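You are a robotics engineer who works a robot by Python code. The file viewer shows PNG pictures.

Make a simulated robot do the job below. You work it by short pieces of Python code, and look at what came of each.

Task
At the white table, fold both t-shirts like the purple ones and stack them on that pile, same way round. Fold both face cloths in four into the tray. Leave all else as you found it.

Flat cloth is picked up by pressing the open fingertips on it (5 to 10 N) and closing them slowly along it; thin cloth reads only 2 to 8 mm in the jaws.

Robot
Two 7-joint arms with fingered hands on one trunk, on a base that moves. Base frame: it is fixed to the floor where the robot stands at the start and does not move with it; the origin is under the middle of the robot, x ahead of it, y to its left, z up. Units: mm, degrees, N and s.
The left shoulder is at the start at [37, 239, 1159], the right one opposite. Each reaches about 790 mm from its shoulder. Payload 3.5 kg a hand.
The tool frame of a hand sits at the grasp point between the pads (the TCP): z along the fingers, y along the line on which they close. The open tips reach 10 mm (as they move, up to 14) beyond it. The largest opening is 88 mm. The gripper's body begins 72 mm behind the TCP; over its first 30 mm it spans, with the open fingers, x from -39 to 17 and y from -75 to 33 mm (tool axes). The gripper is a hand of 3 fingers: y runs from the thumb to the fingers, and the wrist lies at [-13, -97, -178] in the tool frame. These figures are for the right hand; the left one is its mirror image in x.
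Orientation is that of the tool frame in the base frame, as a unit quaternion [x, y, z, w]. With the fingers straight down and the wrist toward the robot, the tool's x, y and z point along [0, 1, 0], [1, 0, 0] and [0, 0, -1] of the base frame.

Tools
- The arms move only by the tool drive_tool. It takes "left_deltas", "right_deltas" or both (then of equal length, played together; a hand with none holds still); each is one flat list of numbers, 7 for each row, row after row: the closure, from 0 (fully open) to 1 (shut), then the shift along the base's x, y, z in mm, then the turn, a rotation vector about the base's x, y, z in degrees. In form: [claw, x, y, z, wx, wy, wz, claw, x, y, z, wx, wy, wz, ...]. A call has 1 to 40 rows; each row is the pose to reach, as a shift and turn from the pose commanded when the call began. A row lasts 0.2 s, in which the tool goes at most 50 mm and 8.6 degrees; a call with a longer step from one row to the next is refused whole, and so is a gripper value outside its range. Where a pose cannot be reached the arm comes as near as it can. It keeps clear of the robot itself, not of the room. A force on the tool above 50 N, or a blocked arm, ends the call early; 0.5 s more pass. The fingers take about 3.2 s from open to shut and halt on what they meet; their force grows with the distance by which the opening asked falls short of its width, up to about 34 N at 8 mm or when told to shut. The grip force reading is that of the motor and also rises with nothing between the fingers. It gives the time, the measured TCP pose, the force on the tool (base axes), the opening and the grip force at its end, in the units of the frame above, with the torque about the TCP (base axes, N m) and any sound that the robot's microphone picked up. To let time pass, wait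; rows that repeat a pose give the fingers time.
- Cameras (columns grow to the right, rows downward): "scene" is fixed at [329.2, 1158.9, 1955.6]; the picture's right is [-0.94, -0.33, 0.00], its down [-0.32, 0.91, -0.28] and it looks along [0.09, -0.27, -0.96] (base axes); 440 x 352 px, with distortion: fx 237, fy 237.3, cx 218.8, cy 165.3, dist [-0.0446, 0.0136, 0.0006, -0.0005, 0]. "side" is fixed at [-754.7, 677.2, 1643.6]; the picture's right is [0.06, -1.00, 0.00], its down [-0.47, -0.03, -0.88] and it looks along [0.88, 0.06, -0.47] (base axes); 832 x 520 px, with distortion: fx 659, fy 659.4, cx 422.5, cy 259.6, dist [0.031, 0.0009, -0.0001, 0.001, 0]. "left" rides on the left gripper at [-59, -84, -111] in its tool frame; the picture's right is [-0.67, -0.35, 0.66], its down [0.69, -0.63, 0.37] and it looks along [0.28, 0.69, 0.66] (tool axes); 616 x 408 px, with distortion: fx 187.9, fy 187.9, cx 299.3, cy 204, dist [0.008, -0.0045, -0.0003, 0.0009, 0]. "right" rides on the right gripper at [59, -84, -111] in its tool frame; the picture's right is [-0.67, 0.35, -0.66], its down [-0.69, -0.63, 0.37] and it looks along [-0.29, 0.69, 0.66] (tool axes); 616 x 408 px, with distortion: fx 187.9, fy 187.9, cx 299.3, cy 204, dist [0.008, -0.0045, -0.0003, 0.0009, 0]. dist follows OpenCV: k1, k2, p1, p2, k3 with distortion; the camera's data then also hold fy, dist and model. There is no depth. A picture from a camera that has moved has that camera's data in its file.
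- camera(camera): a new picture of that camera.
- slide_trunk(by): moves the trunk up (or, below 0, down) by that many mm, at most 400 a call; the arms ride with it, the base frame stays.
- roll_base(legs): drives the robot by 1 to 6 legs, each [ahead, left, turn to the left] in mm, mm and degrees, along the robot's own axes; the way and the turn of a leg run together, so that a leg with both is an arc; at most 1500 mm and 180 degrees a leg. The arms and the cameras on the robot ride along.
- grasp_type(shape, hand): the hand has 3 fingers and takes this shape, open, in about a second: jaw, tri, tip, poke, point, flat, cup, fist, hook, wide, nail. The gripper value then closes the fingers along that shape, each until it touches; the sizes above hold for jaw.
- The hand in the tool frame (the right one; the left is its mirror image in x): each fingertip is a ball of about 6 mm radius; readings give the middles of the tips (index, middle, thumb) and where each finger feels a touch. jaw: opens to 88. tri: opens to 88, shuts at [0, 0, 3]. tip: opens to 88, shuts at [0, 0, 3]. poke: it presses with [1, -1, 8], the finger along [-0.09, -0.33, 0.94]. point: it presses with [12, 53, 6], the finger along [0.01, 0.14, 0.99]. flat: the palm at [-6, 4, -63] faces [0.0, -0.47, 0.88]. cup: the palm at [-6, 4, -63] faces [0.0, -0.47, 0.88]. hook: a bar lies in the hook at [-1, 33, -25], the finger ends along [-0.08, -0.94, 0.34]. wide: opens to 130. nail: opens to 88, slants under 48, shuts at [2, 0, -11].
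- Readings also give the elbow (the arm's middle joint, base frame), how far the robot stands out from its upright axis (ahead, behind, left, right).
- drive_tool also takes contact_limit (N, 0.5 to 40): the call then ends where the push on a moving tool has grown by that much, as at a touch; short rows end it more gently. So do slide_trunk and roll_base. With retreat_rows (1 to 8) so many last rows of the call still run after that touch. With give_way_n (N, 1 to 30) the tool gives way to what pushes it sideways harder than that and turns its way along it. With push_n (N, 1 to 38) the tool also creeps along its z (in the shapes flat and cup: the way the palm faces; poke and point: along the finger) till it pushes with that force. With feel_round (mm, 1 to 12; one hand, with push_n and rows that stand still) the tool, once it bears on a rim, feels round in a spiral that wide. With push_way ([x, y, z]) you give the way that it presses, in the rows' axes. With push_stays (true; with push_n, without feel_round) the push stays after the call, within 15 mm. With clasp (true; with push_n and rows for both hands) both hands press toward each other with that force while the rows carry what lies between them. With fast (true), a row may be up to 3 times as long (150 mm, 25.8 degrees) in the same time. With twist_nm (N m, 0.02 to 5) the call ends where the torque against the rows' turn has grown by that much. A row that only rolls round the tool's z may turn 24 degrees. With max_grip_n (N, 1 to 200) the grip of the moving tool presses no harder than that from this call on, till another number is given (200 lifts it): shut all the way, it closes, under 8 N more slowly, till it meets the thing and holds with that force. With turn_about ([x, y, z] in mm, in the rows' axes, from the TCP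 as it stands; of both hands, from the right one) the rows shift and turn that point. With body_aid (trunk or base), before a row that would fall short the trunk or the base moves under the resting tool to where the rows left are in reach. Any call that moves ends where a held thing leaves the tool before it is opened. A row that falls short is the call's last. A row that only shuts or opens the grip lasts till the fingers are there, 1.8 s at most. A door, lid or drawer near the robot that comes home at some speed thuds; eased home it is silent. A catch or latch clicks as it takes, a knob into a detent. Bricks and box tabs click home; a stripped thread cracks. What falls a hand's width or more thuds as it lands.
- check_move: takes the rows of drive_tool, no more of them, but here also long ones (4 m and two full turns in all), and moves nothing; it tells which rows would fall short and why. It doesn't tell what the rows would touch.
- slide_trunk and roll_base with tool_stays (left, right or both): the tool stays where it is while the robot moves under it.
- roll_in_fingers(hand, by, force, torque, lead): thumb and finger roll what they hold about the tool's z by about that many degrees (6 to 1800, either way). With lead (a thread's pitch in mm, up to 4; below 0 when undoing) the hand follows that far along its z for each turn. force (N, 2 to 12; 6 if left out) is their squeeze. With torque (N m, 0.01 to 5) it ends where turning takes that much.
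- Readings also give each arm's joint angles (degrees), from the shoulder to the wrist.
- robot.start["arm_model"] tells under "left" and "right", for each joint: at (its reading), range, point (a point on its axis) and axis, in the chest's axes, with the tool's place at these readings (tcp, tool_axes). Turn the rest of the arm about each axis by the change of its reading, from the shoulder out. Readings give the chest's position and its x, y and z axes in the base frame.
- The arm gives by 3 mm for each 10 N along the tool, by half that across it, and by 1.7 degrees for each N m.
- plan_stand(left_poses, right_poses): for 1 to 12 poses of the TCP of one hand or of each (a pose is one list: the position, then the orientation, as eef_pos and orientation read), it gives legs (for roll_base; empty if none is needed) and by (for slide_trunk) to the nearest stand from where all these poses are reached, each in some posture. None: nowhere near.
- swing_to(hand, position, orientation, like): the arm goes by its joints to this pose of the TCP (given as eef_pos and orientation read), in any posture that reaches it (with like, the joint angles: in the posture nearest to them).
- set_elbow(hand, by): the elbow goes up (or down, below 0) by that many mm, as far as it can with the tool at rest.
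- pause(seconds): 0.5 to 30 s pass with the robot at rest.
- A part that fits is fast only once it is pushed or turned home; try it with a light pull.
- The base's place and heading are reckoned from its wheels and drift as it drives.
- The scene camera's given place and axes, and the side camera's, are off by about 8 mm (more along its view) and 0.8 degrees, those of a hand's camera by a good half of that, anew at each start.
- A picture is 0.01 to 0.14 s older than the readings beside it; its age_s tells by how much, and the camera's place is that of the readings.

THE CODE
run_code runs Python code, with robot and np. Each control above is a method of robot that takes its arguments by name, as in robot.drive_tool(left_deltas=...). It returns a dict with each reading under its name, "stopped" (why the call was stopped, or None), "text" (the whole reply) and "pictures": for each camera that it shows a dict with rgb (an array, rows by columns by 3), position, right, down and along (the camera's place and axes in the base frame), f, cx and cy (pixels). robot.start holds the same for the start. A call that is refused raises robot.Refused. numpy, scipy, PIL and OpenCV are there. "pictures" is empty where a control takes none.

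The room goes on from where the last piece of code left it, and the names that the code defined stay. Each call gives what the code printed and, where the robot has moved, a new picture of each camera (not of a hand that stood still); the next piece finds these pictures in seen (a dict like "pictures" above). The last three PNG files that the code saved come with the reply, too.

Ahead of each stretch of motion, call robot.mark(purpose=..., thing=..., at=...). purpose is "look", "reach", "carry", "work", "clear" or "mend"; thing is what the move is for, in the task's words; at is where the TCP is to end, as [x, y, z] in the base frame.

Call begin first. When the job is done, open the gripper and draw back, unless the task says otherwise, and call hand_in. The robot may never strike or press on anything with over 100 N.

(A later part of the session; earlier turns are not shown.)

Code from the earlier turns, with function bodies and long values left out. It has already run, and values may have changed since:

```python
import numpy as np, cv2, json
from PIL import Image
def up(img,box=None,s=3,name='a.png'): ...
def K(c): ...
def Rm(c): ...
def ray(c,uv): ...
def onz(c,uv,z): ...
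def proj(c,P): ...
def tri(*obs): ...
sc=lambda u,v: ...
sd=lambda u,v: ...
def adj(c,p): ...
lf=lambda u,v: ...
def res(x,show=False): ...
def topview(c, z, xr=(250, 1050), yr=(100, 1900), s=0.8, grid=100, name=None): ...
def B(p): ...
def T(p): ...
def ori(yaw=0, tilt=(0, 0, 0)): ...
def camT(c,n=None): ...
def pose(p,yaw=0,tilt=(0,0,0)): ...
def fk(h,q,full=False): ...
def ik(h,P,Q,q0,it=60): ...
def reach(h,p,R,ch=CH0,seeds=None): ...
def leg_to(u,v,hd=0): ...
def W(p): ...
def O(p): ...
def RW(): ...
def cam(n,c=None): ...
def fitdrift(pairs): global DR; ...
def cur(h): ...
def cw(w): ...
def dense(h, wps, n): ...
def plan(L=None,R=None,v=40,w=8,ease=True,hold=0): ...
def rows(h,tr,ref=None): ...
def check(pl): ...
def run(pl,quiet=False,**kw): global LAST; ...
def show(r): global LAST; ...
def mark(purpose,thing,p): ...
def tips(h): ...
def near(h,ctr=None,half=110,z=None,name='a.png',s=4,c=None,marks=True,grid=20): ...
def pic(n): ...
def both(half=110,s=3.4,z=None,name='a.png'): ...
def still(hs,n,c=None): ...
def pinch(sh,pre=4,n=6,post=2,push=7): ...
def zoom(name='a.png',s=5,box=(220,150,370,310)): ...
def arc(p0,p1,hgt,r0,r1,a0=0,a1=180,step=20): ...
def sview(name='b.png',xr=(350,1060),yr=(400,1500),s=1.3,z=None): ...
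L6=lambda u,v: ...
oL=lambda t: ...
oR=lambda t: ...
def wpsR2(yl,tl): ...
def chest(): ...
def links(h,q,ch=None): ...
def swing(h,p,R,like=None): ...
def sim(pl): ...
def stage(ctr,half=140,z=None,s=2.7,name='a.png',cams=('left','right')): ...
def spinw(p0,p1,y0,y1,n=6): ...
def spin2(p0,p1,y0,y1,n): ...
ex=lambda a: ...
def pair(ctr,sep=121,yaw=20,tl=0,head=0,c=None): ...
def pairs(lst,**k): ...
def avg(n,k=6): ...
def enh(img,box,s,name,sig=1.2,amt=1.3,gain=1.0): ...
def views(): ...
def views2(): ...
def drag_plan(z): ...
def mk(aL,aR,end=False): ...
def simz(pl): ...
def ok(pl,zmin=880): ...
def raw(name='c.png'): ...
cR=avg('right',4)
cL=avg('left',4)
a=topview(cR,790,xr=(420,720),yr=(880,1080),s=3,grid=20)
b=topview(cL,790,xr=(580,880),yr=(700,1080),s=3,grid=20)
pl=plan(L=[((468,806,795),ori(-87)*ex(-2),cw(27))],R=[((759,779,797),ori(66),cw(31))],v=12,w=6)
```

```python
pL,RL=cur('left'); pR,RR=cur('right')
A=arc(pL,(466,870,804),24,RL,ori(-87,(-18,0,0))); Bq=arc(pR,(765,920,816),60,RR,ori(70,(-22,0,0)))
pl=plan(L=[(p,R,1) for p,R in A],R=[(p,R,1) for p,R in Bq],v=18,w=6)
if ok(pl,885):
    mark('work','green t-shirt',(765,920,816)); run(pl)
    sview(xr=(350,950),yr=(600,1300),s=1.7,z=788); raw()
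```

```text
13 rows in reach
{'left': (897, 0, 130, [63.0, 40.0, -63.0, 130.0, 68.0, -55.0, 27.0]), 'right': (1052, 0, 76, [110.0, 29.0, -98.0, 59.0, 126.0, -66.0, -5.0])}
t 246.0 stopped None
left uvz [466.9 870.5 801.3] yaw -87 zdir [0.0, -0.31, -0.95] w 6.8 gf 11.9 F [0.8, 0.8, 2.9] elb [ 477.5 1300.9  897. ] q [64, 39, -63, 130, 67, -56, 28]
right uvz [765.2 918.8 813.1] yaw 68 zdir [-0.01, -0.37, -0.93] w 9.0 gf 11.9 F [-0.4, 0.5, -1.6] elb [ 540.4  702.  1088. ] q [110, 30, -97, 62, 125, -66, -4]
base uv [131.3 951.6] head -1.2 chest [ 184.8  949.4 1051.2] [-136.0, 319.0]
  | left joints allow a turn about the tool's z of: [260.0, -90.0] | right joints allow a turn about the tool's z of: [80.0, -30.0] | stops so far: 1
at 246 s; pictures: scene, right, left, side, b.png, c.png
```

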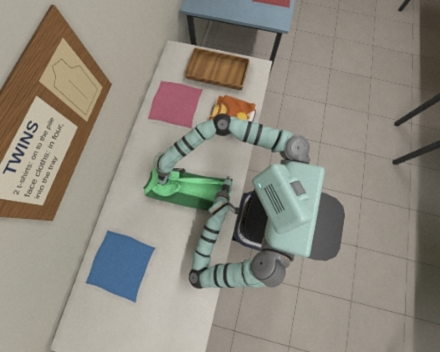

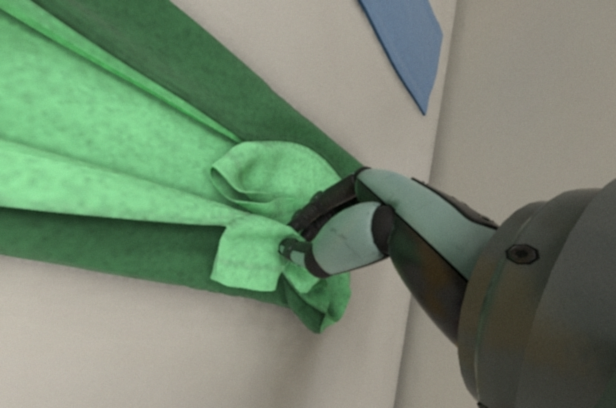

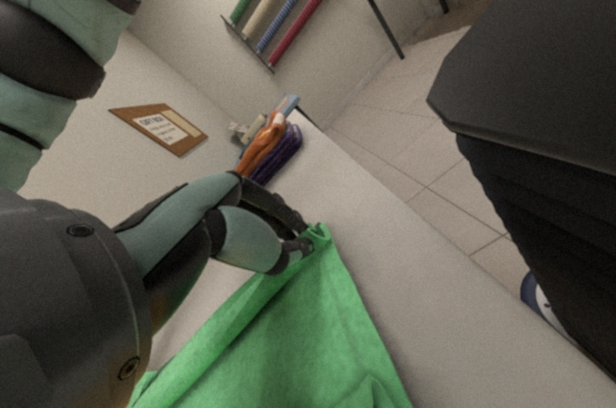

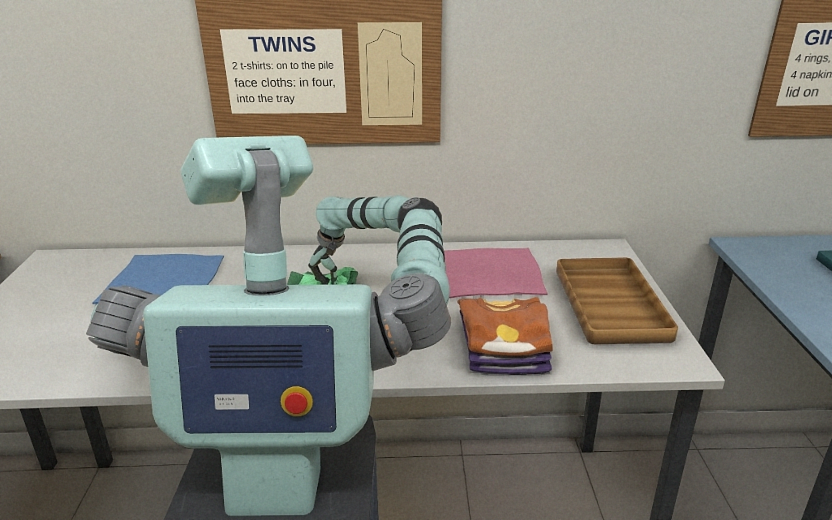

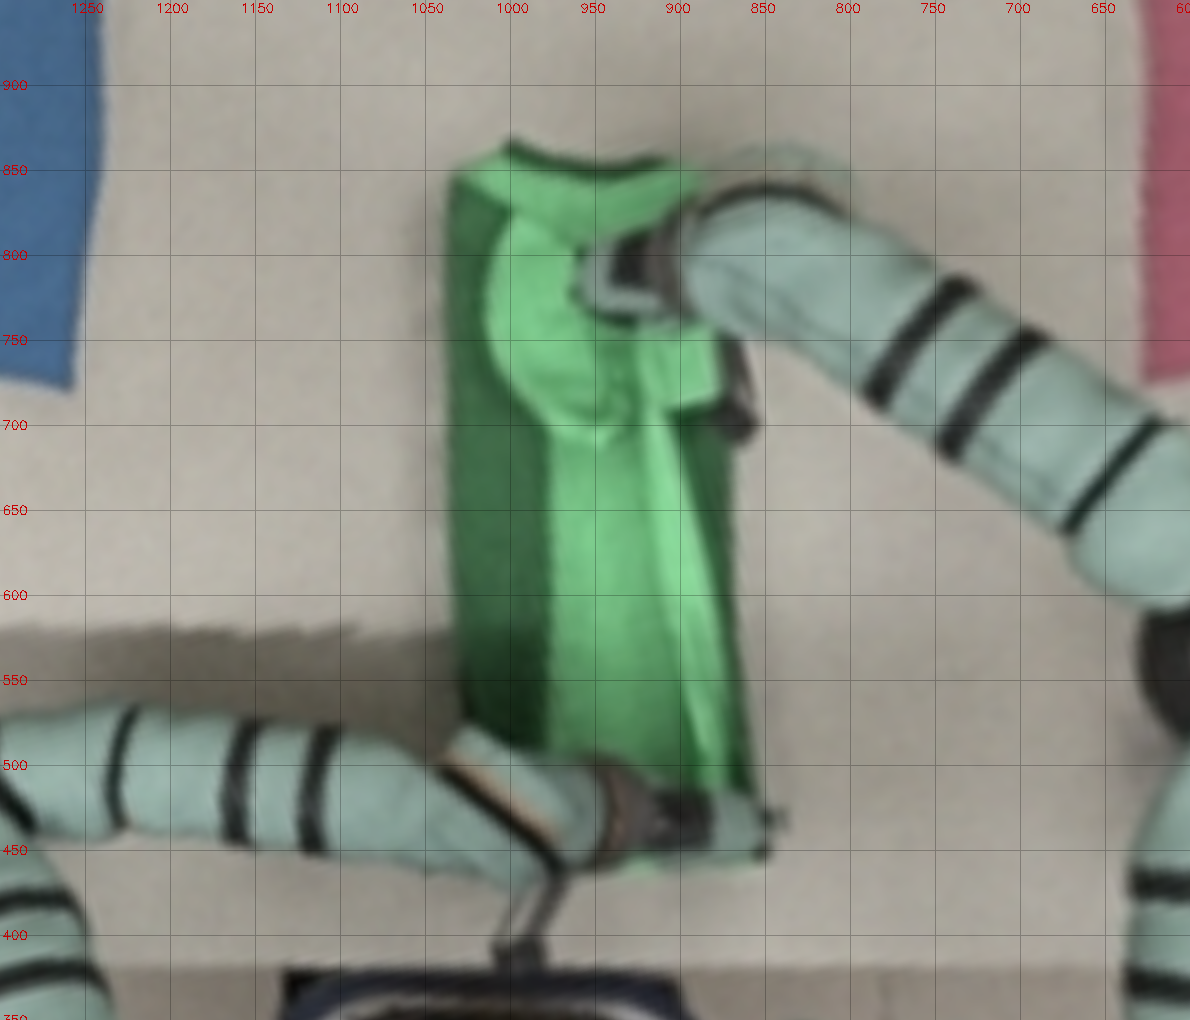

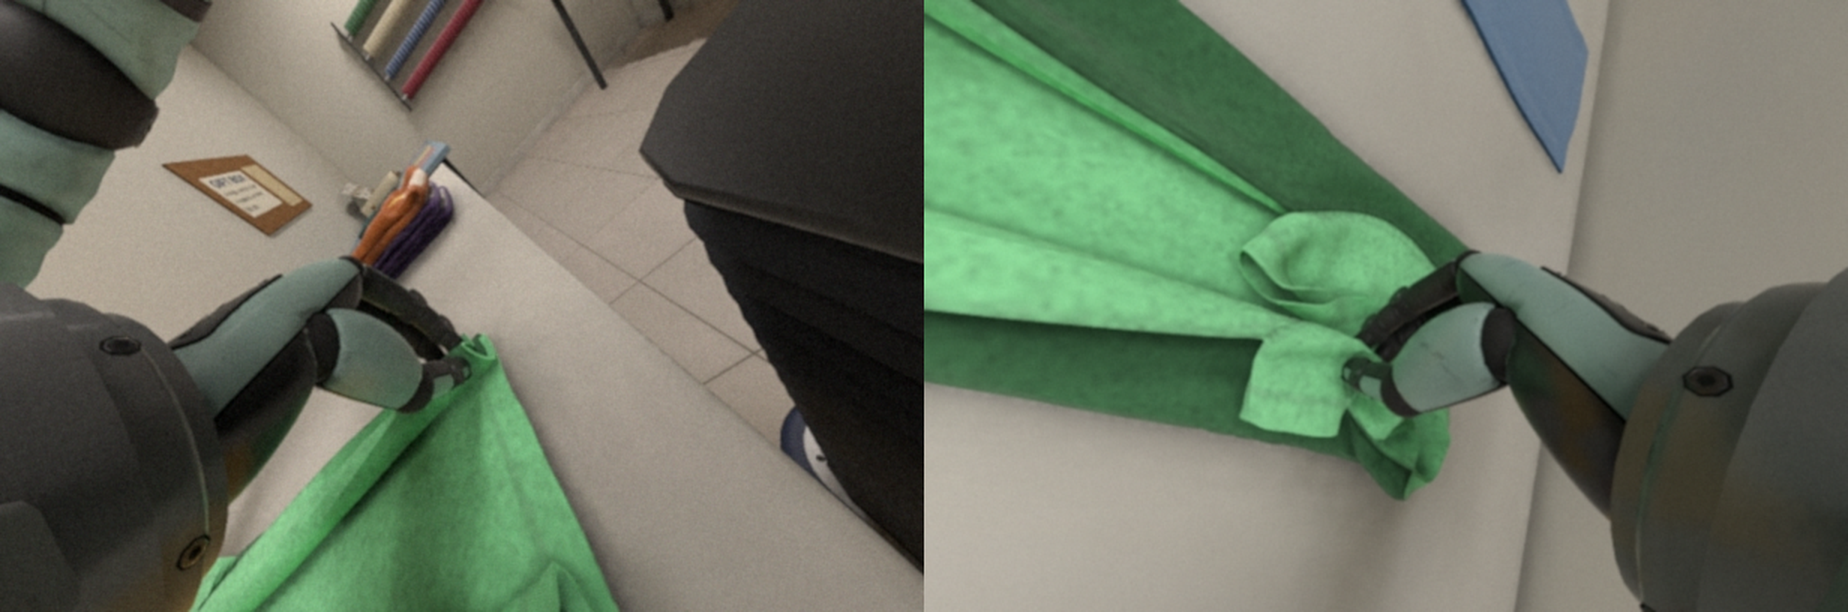

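```python
cR=avg('right',4); cL=avg('left',4)
enh(cR['rgb'],(180,130,400,350),5,'c.png',amt=.6,gain=1.3)
a=topview(cL,795,xr=(420,720),yr=(800,1060),s=3,grid=20); b=topview(cR,795,xr=(590,890),yr=(800,1060),s=3,grid=20)
Image.fromarray(np.clip(np.hstack([a*1.4,b*1.2]),0,255).astype(np.uint8)).save('a.png')
enh(avg('side',4)['rgb'],(275,235,385,300),10,'b.png',amt=.5)
```

```text
at 246 s; pictures: c.png, a.png, b.png
```

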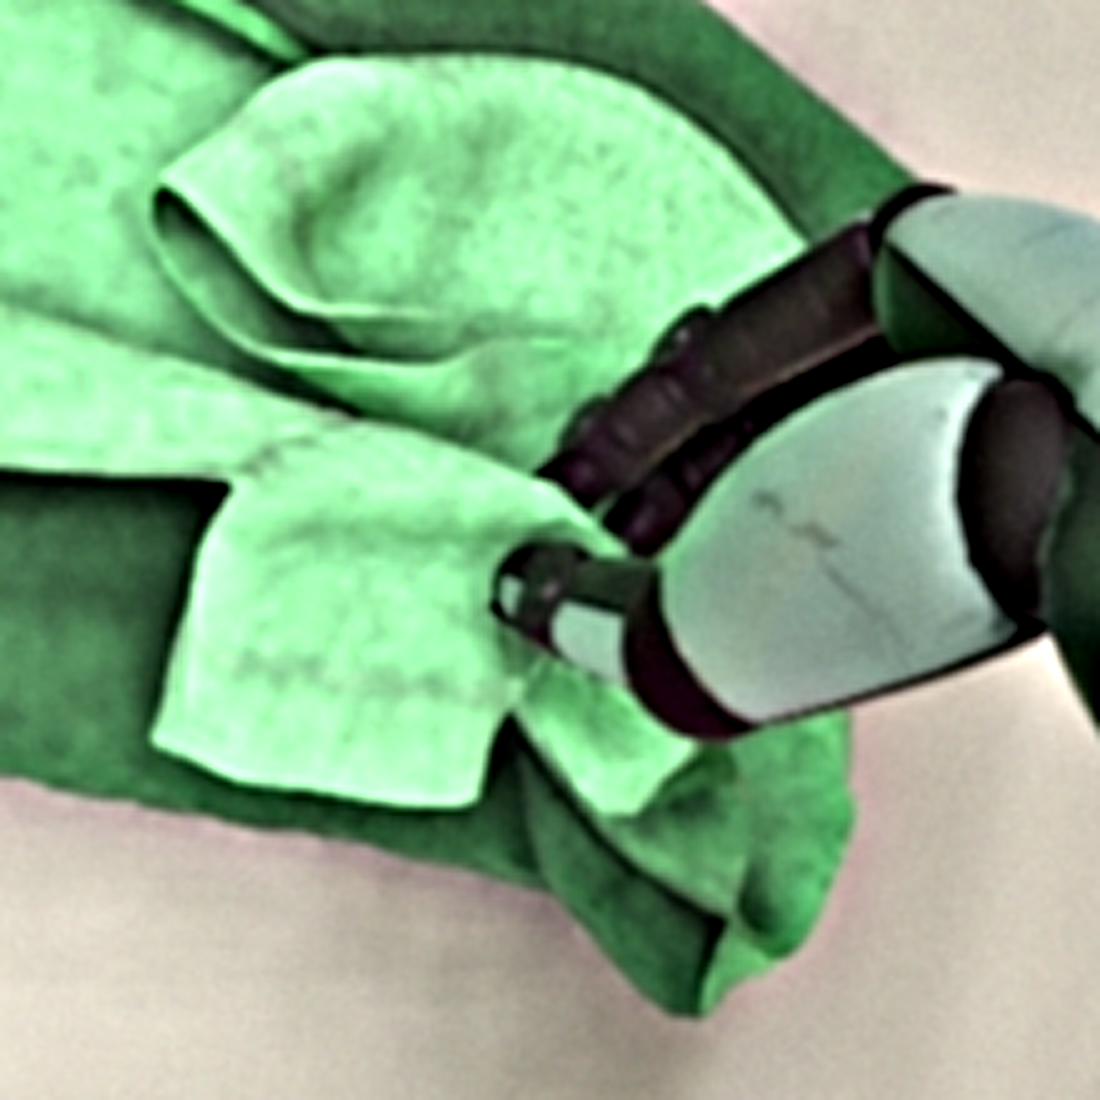

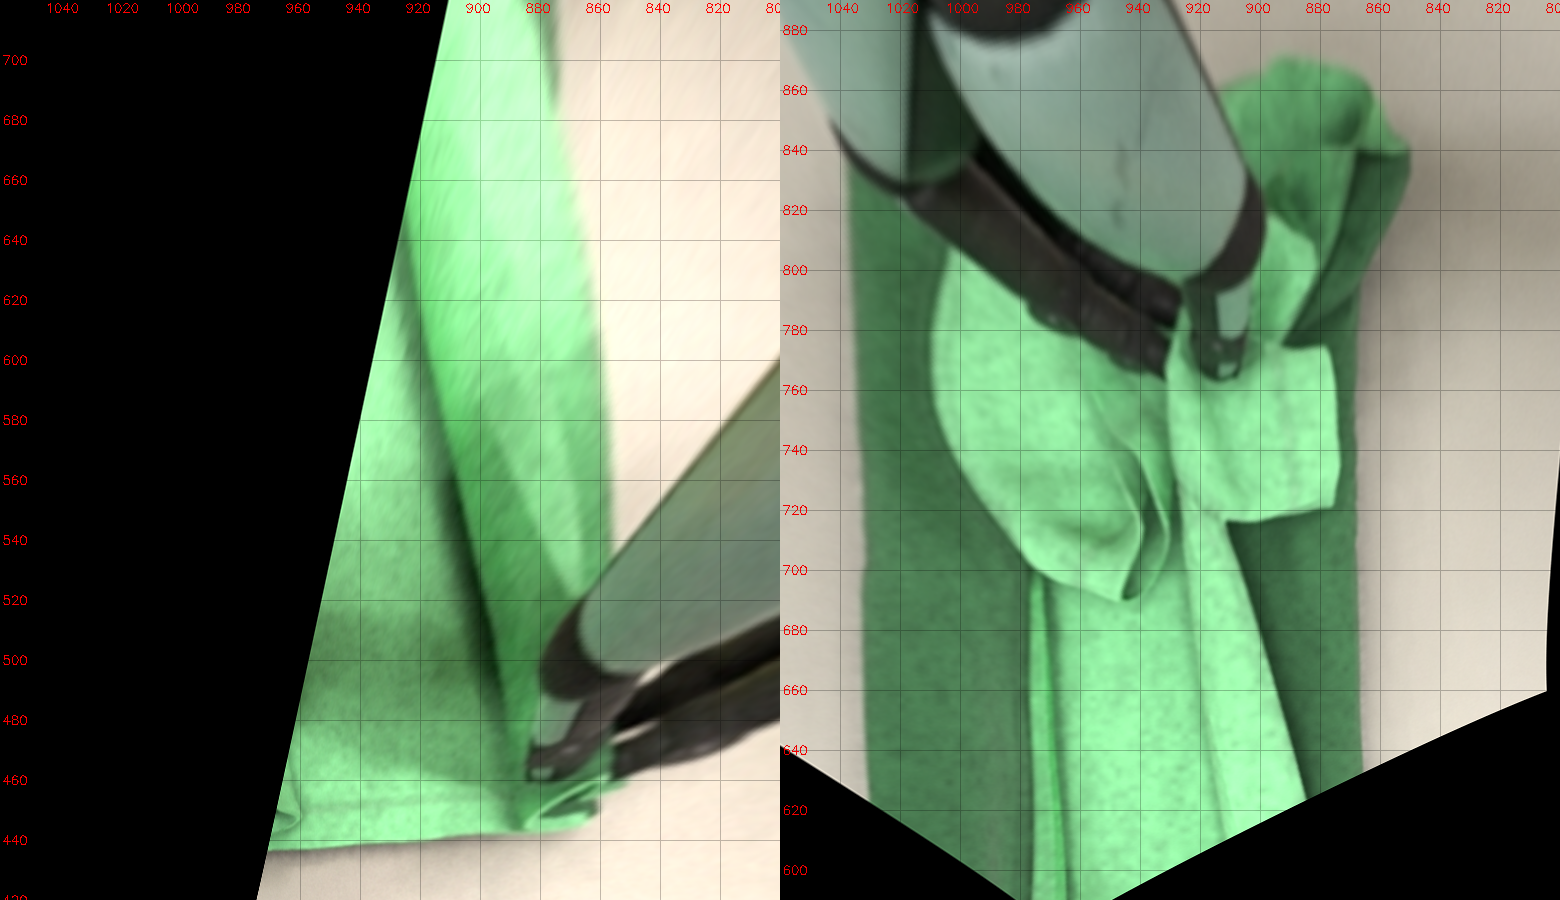

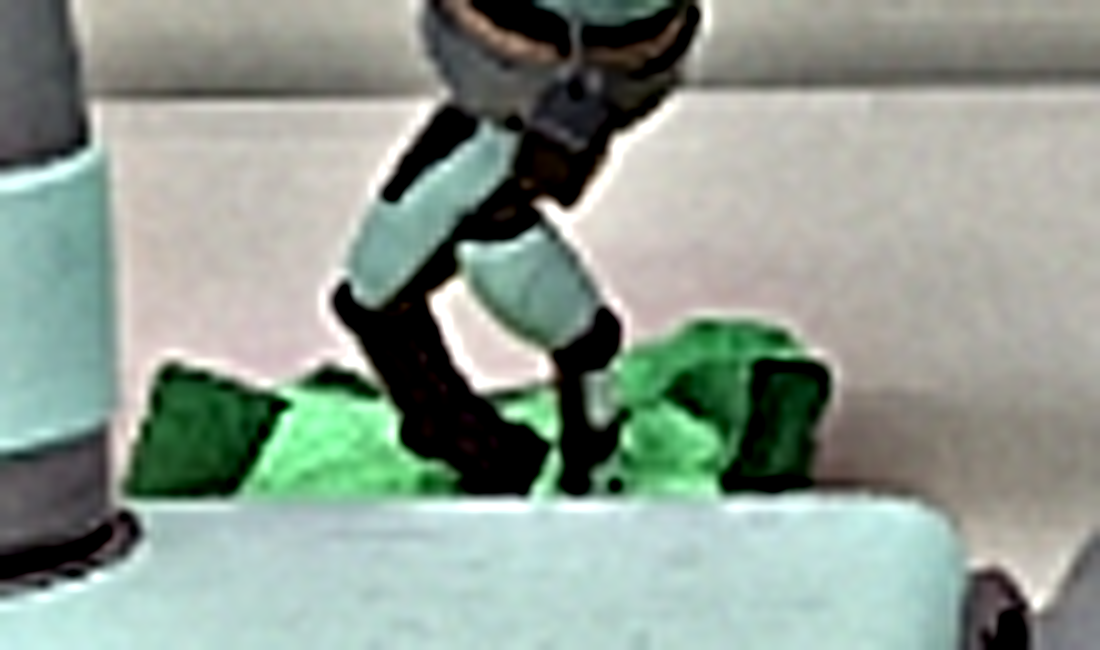

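```python
def mkb():
    pL,RL=cur('left'); pR,RR=cur('right')
    return plan(L=[(pL+[0,2,0],RL,cw(14)),(pL+[0,14,-1],ori(-87,(-12,0,0)),cw(22)),(pL+[0,36,-2],ori(-87,(-4,0,0)),cw(22))],
        R=[(pR+[0,3,-1],RR,cw(14)),(pR+[0,16,-4],ori(68,(-14,0,0)),cw(22)),(pR+[0,38,-3],ori(68,(-6,0,0)),cw(22))],v=7,w=4,ease=False)
mark('work','green t-shirt',cur('right')[0]+[0,38,-3])
if not ok(mkb(),890):
    r=robot.set_elbow(hand='left',by=55); show(r)
pl=mkb()
if ok(pl,890):
    run(pl)
    sview(xr=(350,950),yr=(600,1300),s=1.7,z=792); raw()
    a=topview(pic('left'),795,xr=(420,720),yr=(800,1060),s=3,grid=20); b=topview(pic('right'),795,xr=(590,890),yr=(800,1060),s=3,grid=20)
    Image.fromarray(np.clip(np.hstack([a*1.3,b*1.1]),0,255).astype(np.uint8)).save('a.png')
```

```text
6 rows in reach
{'left': (901, 0, 132, [73.0, 43.0, -67.0, 132.0, 77.0, -68.0, 35.0]), 'right': (1062, 0, 63, [104.0, 32.0, -91.0, 63.0, 124.0, -53.0, -9.0])}
6 rows in reach
{'left': (901, 0, 132, [73.0, 43.0, -67.0, 132.0, 77.0, -68.0, 35.0]), 'right': (1062, 0, 63, [104.0, 32.0, -91.0, 63.0, 124.0, -53.0, -9.0])}
t 247.7 stopped None
left uvz [467.  907.1 799.5] yaw -87 zdir [-0.0, -0.07, -1.0] w 22.8 gf 0.2 F [0.5, 0.3, 2.6] elb [ 501.7 1301.2  943. ] q [73, 43, -67, 132, 77, -68, 36]
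right uvz [765.3 956.8 810.2] yaw 68 zdir [0.0, -0.11, -0.99] w 22.8 gf 0.1 F [0.5, 0.8, -1.4] elb [ 540.2  682.9 1070. ] q [105, 32, -92, 65, 124, -52, -8]
base uv [131.3 951.6] head -1.2 chest [ 184.7  949.3 1051.4] [-136.0, 319.0]
  | left joints allow a turn about the tool's z of: [270.0, -80.0] | right joints allow a turn about the tool's z of: [80.0, -30.0] | stops so far: 1
at 248 s; pictures: scene, right, left, side, b.png, c.png, a.png
```

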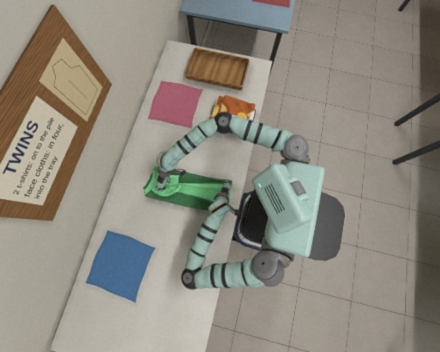

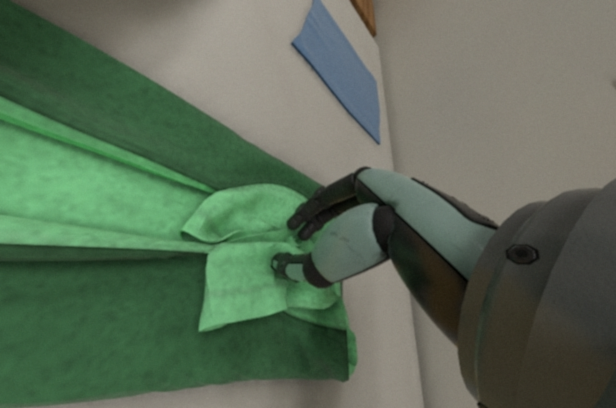

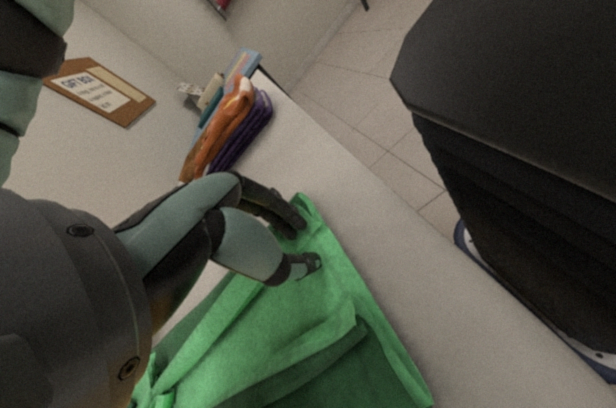

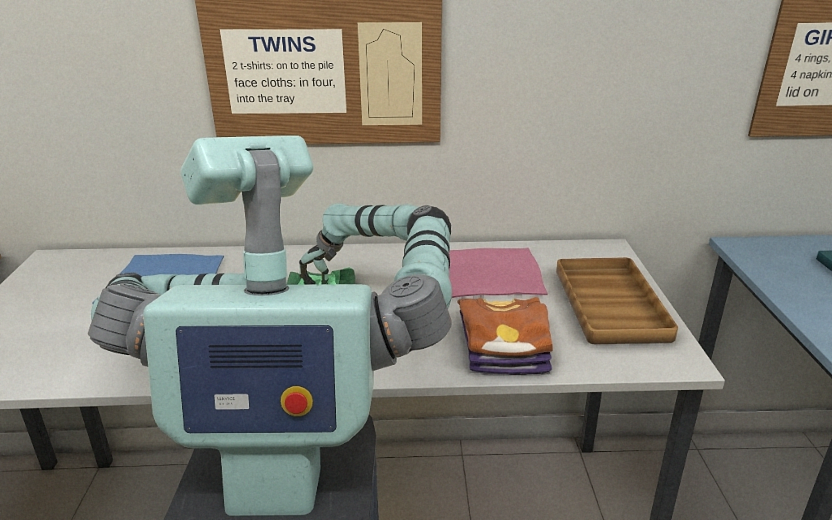

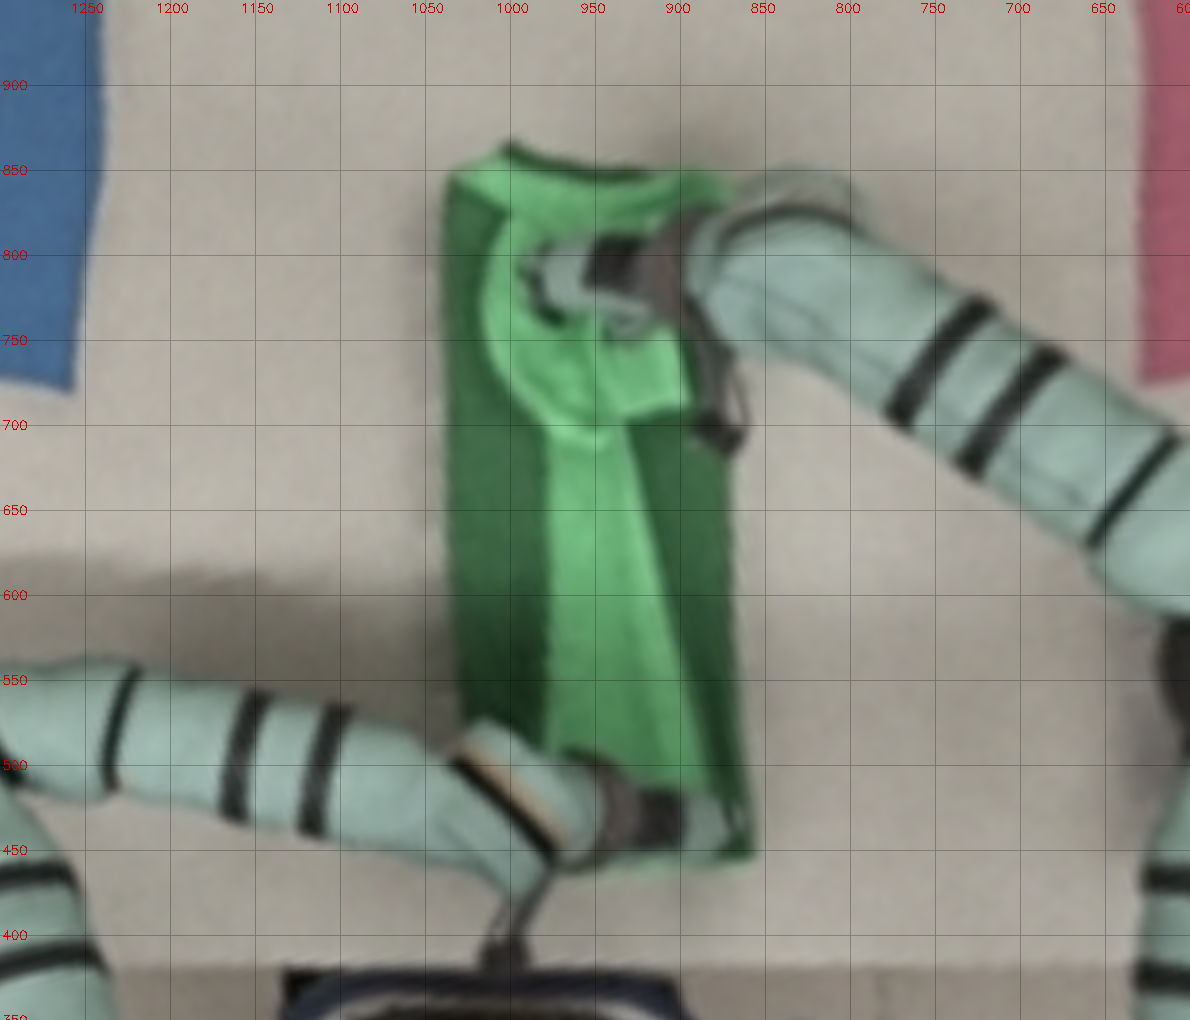

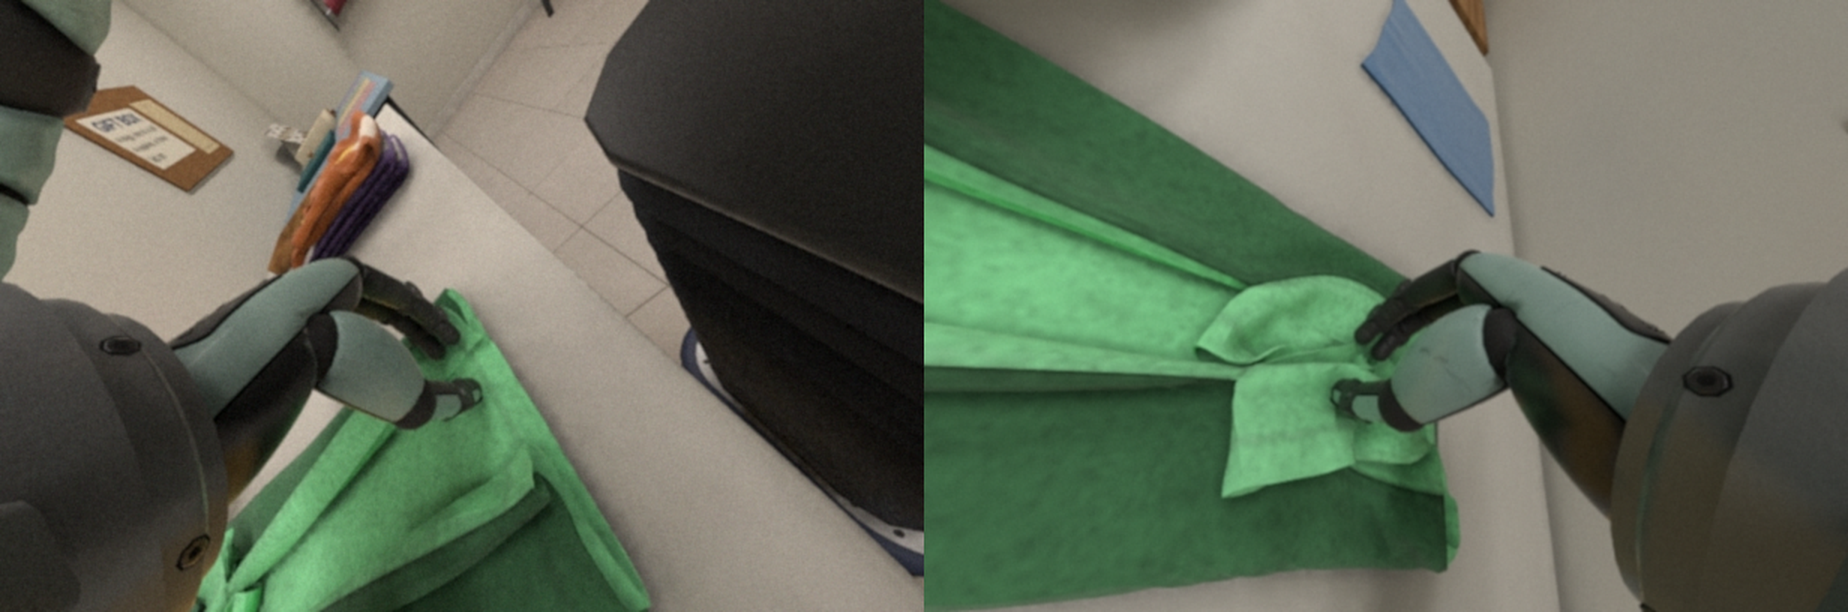

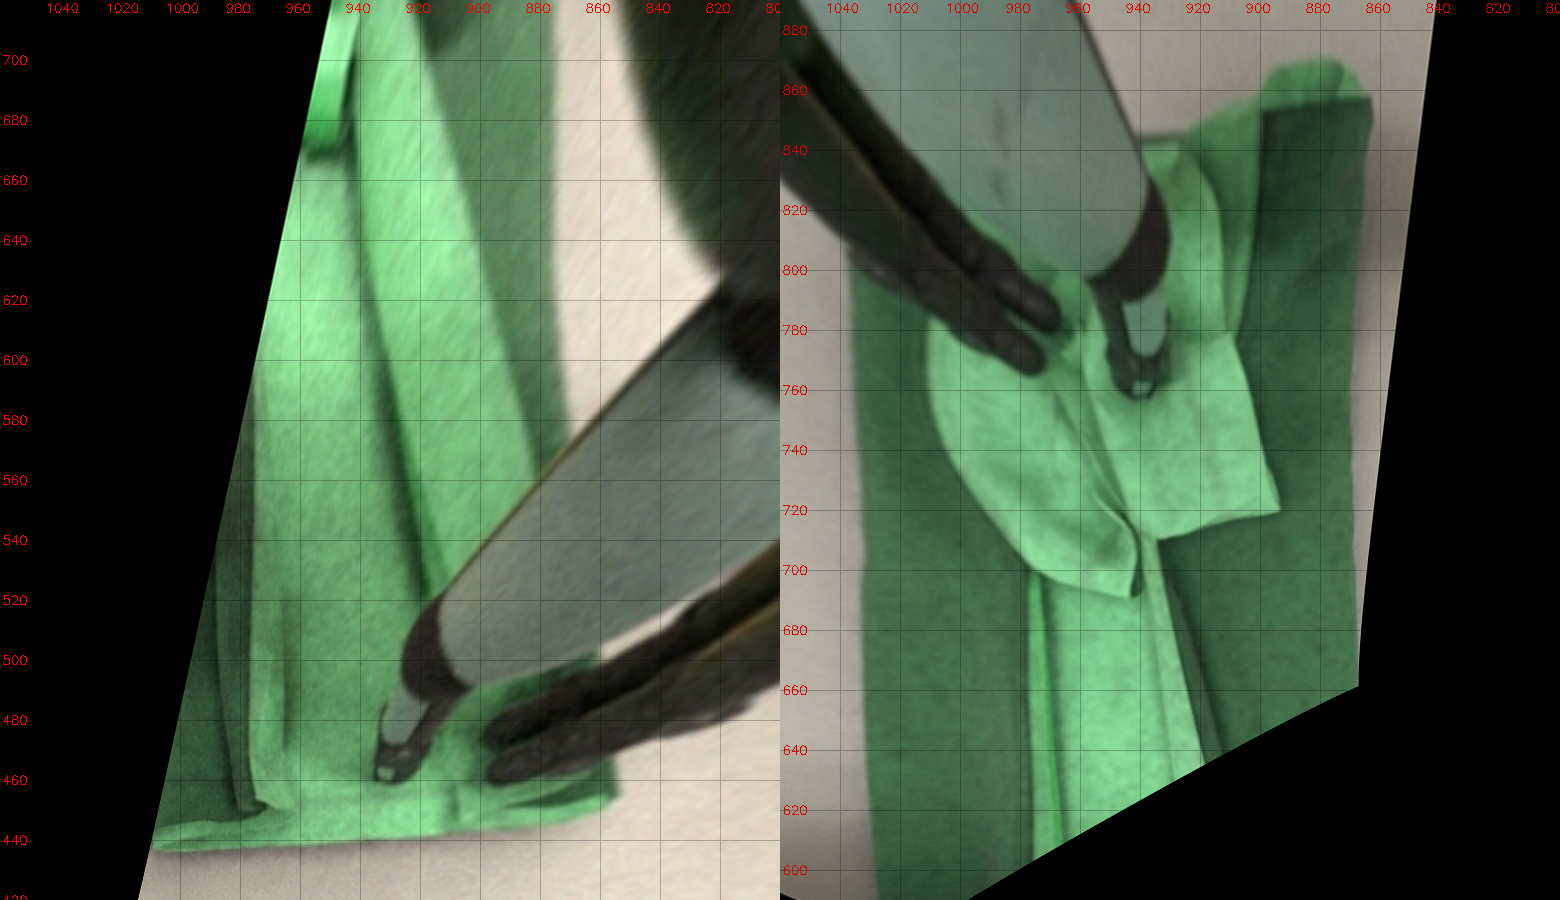

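```python
pL,RL=cur('left'); pR,RR=cur('right')
pl=plan(L=[(pL+[0,18,-1],ori(-87,(-2,0,0)),cw(22)),(pL+[0,36,-1],ori(-87),cw(22)),(pL+[6,46,30],ori(-82),cw(24))],
        R=[(pR+[0,10,0],ori(68,(-4,0,0)),cw(22)),(pR+[0,20,1],ori(68,(-2,0,0)),cw(22)),(pR+[4,22,34],ori(62),cw(24))],v=9,w=4,ease=False)
if ok(pl,890):
    mark('work','green t-shirt',pL+[0,36,-1]); run(pl)
    sview(xr=(350,950),yr=(600,1300),s=1.7,z=792); raw()
    a=topview(pic('left'),795,xr=(420,720),yr=(800,1060),s=3,grid=20); b=topview(pic('right'),795,xr=(590,890),yr=(800,1060),s=3,grid=20)
    Image.fromarray(np.clip(np.hstack([a*1.3,b*1.1]),0,255).astype(np.uint8)).save('a.png')
```

```text
8 rows in reach
{'left': (946, 0, 138, [77.0, 52.0, -65.0, 138.0, 85.0, -71.0, 42.0]), 'right': (1057, 0, 66, [107.0, 33.0, -92.0, 66.0, 124.0, -47.0, -2.0])}
t 249.9 stopped None
left uvz [473.  953.  829.9] yaw -82 zdir [-0.0, 0.0, -1.0] w 24.1 gf 0.0 F [0.3, 1.3, 1.1] elb [ 499.5 1334.7  989. ] q [78, 52, -65, 138, 85, -72, 42]
right uvz [769.1 979.2 844.3] yaw 62 zdir [-0.01, 0.0, -1.0] w 24.0 gf 0.1 F [1.1, 1.5, 0.8] elb [ 539.  681. 1082.] q [107, 34, -90, 67, 123, -48, -2]
base uv [131.3 951.6] head -1.2 chest [ 184.6  949.5 1051.5] [-136.0, 319.0]
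  | left joints allow a turn about the tool's z of: [280.0, -20.0] | right joints allow a turn about the tool's z of: [80.0, -40.0] | stops so far: 1
at 250 s; pictures: scene, right, left, side, b.png, c.png, a.png
```

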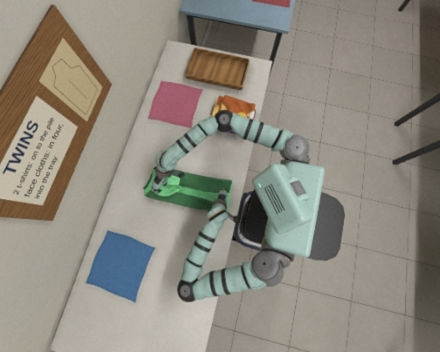

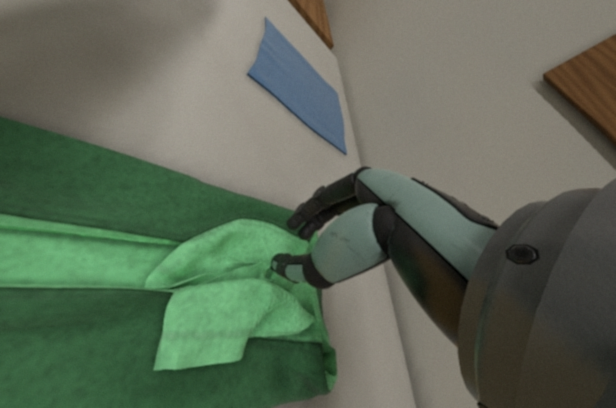

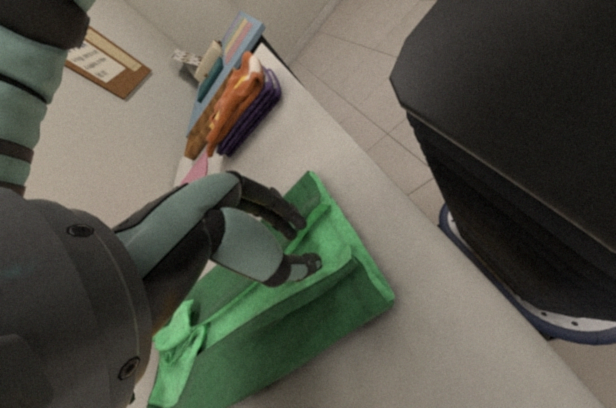

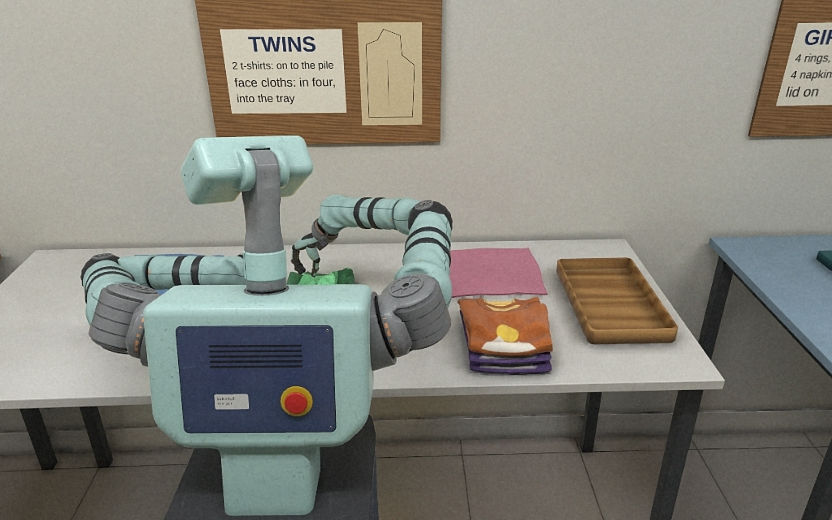

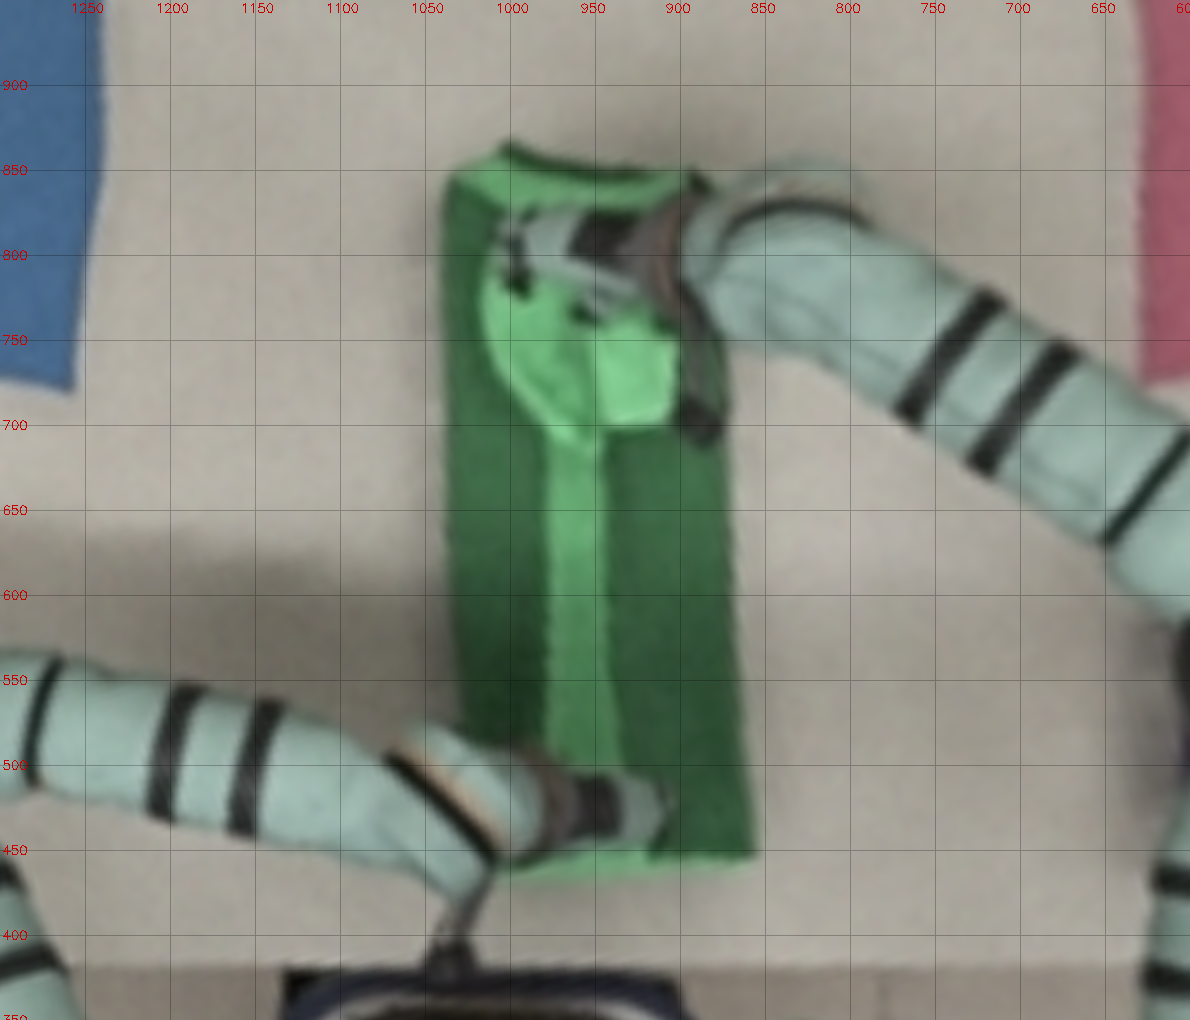

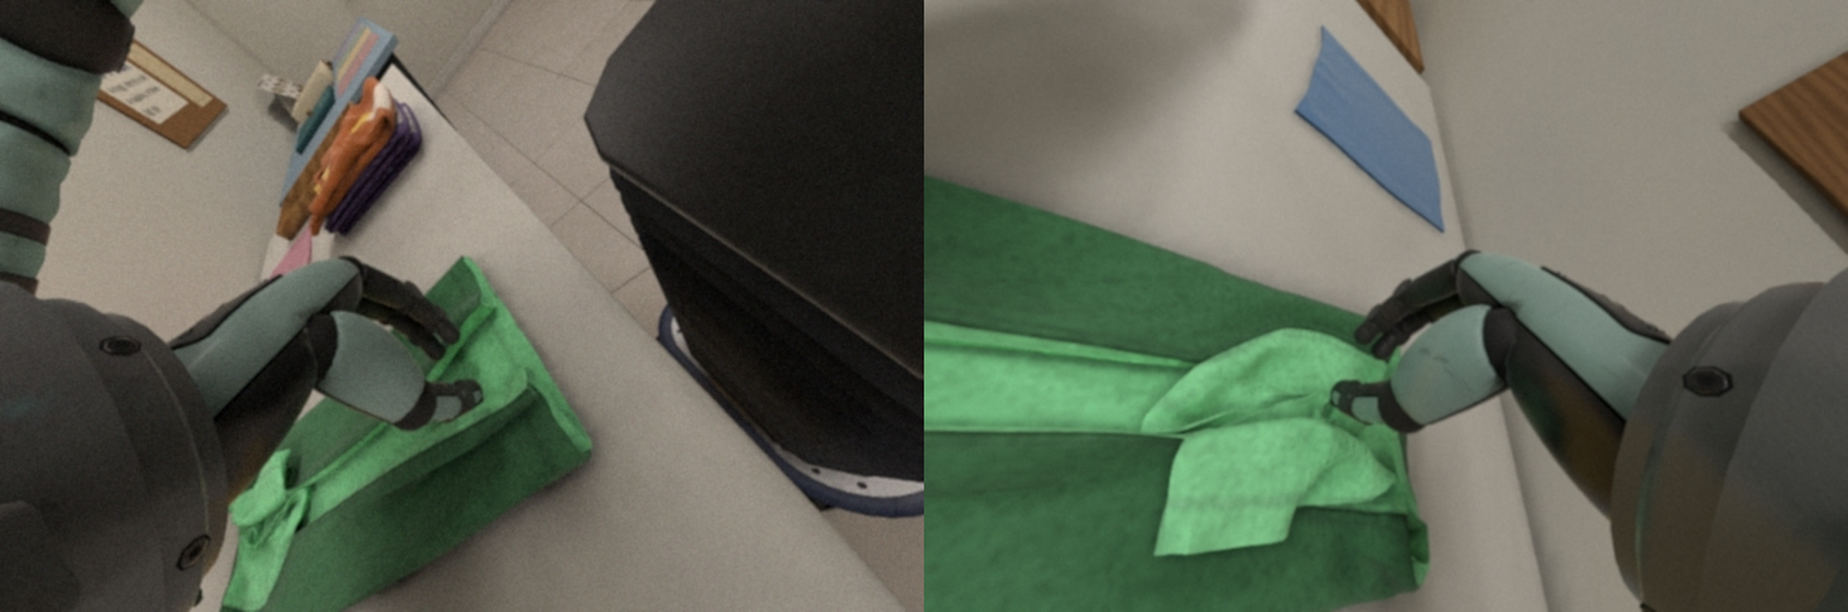

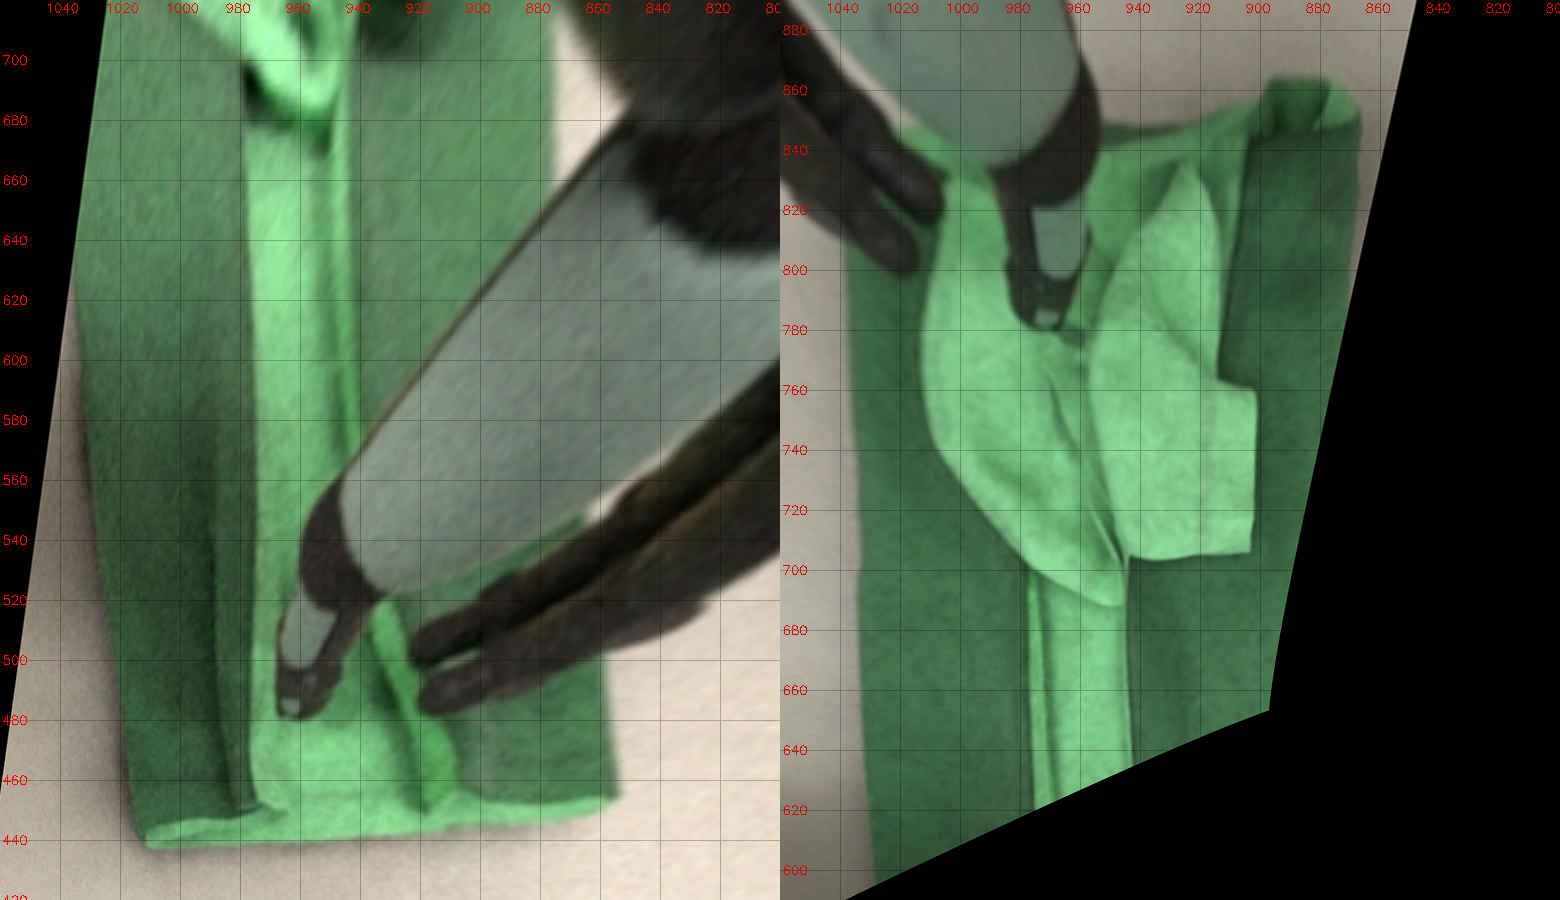

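```python
pl=plan(L=[((560,1005,865),ori(-62),cw(28)),((720,1022,866),ori(-32),cw(33)),((822,1016,840),ori(-18),cw(34))],
        R=[((780,935,858),ori(48),cw(28)),((805,900,858),ori(28),cw(33)),((822,892,842),ori(16),cw(34))],v=40,w=8)
if ok(pl,900):
    mark('reach','green t-shirt',(822,1016,840)); run(pl)
    both(half=90,s=4.8,z=797); sview(xr=(350,950),yr=(600,1300),s=1.7,z=792); raw()
```

```text
11 rows in reach
{'left': (997, 0, 138, [89.0, 41.0, -64.0, 75.0, 78.0, -73.0, 60.0]), 'right': (1084, 0, 75, [120.0, 35.0, -117.0, 71.0, 101.0, -39.0, 63.0])}
t 252.9 stopped None
left uvz [ 821.9 1016.   839.7] yaw -18 zdir [-0.0, 0.0, -1.0] w 34.7 gf 0.1 F [0.3, 0.9, 1.7] elb [ 534.2 1268.3 1014. ] q [89, 41, -63, 76, 78, -74, 61]
right uvz [822.2 891.8 842.2] yaw 16 zdir [-0.0, -0.01, -1.0] w 33.3 gf 0.0 F [0.4, 3.3, -0.7] elb [ 527.9  689.4 1149. ] q [122, 35, -120, 72, 102, -37, 63]
base uv [131.3 951.6] head -1.2 chest [ 185.7  949.3 1050.5] [-136.0, 319.0]
  | left joints allow a turn about the tool's z of: [70.0, -70.0] | right joints allow a turn about the tool's z of: [70.0, -60.0] | stops so far: 1
at 253 s; pictures: scene, right, left, side, a.png, b.png, c.png
```

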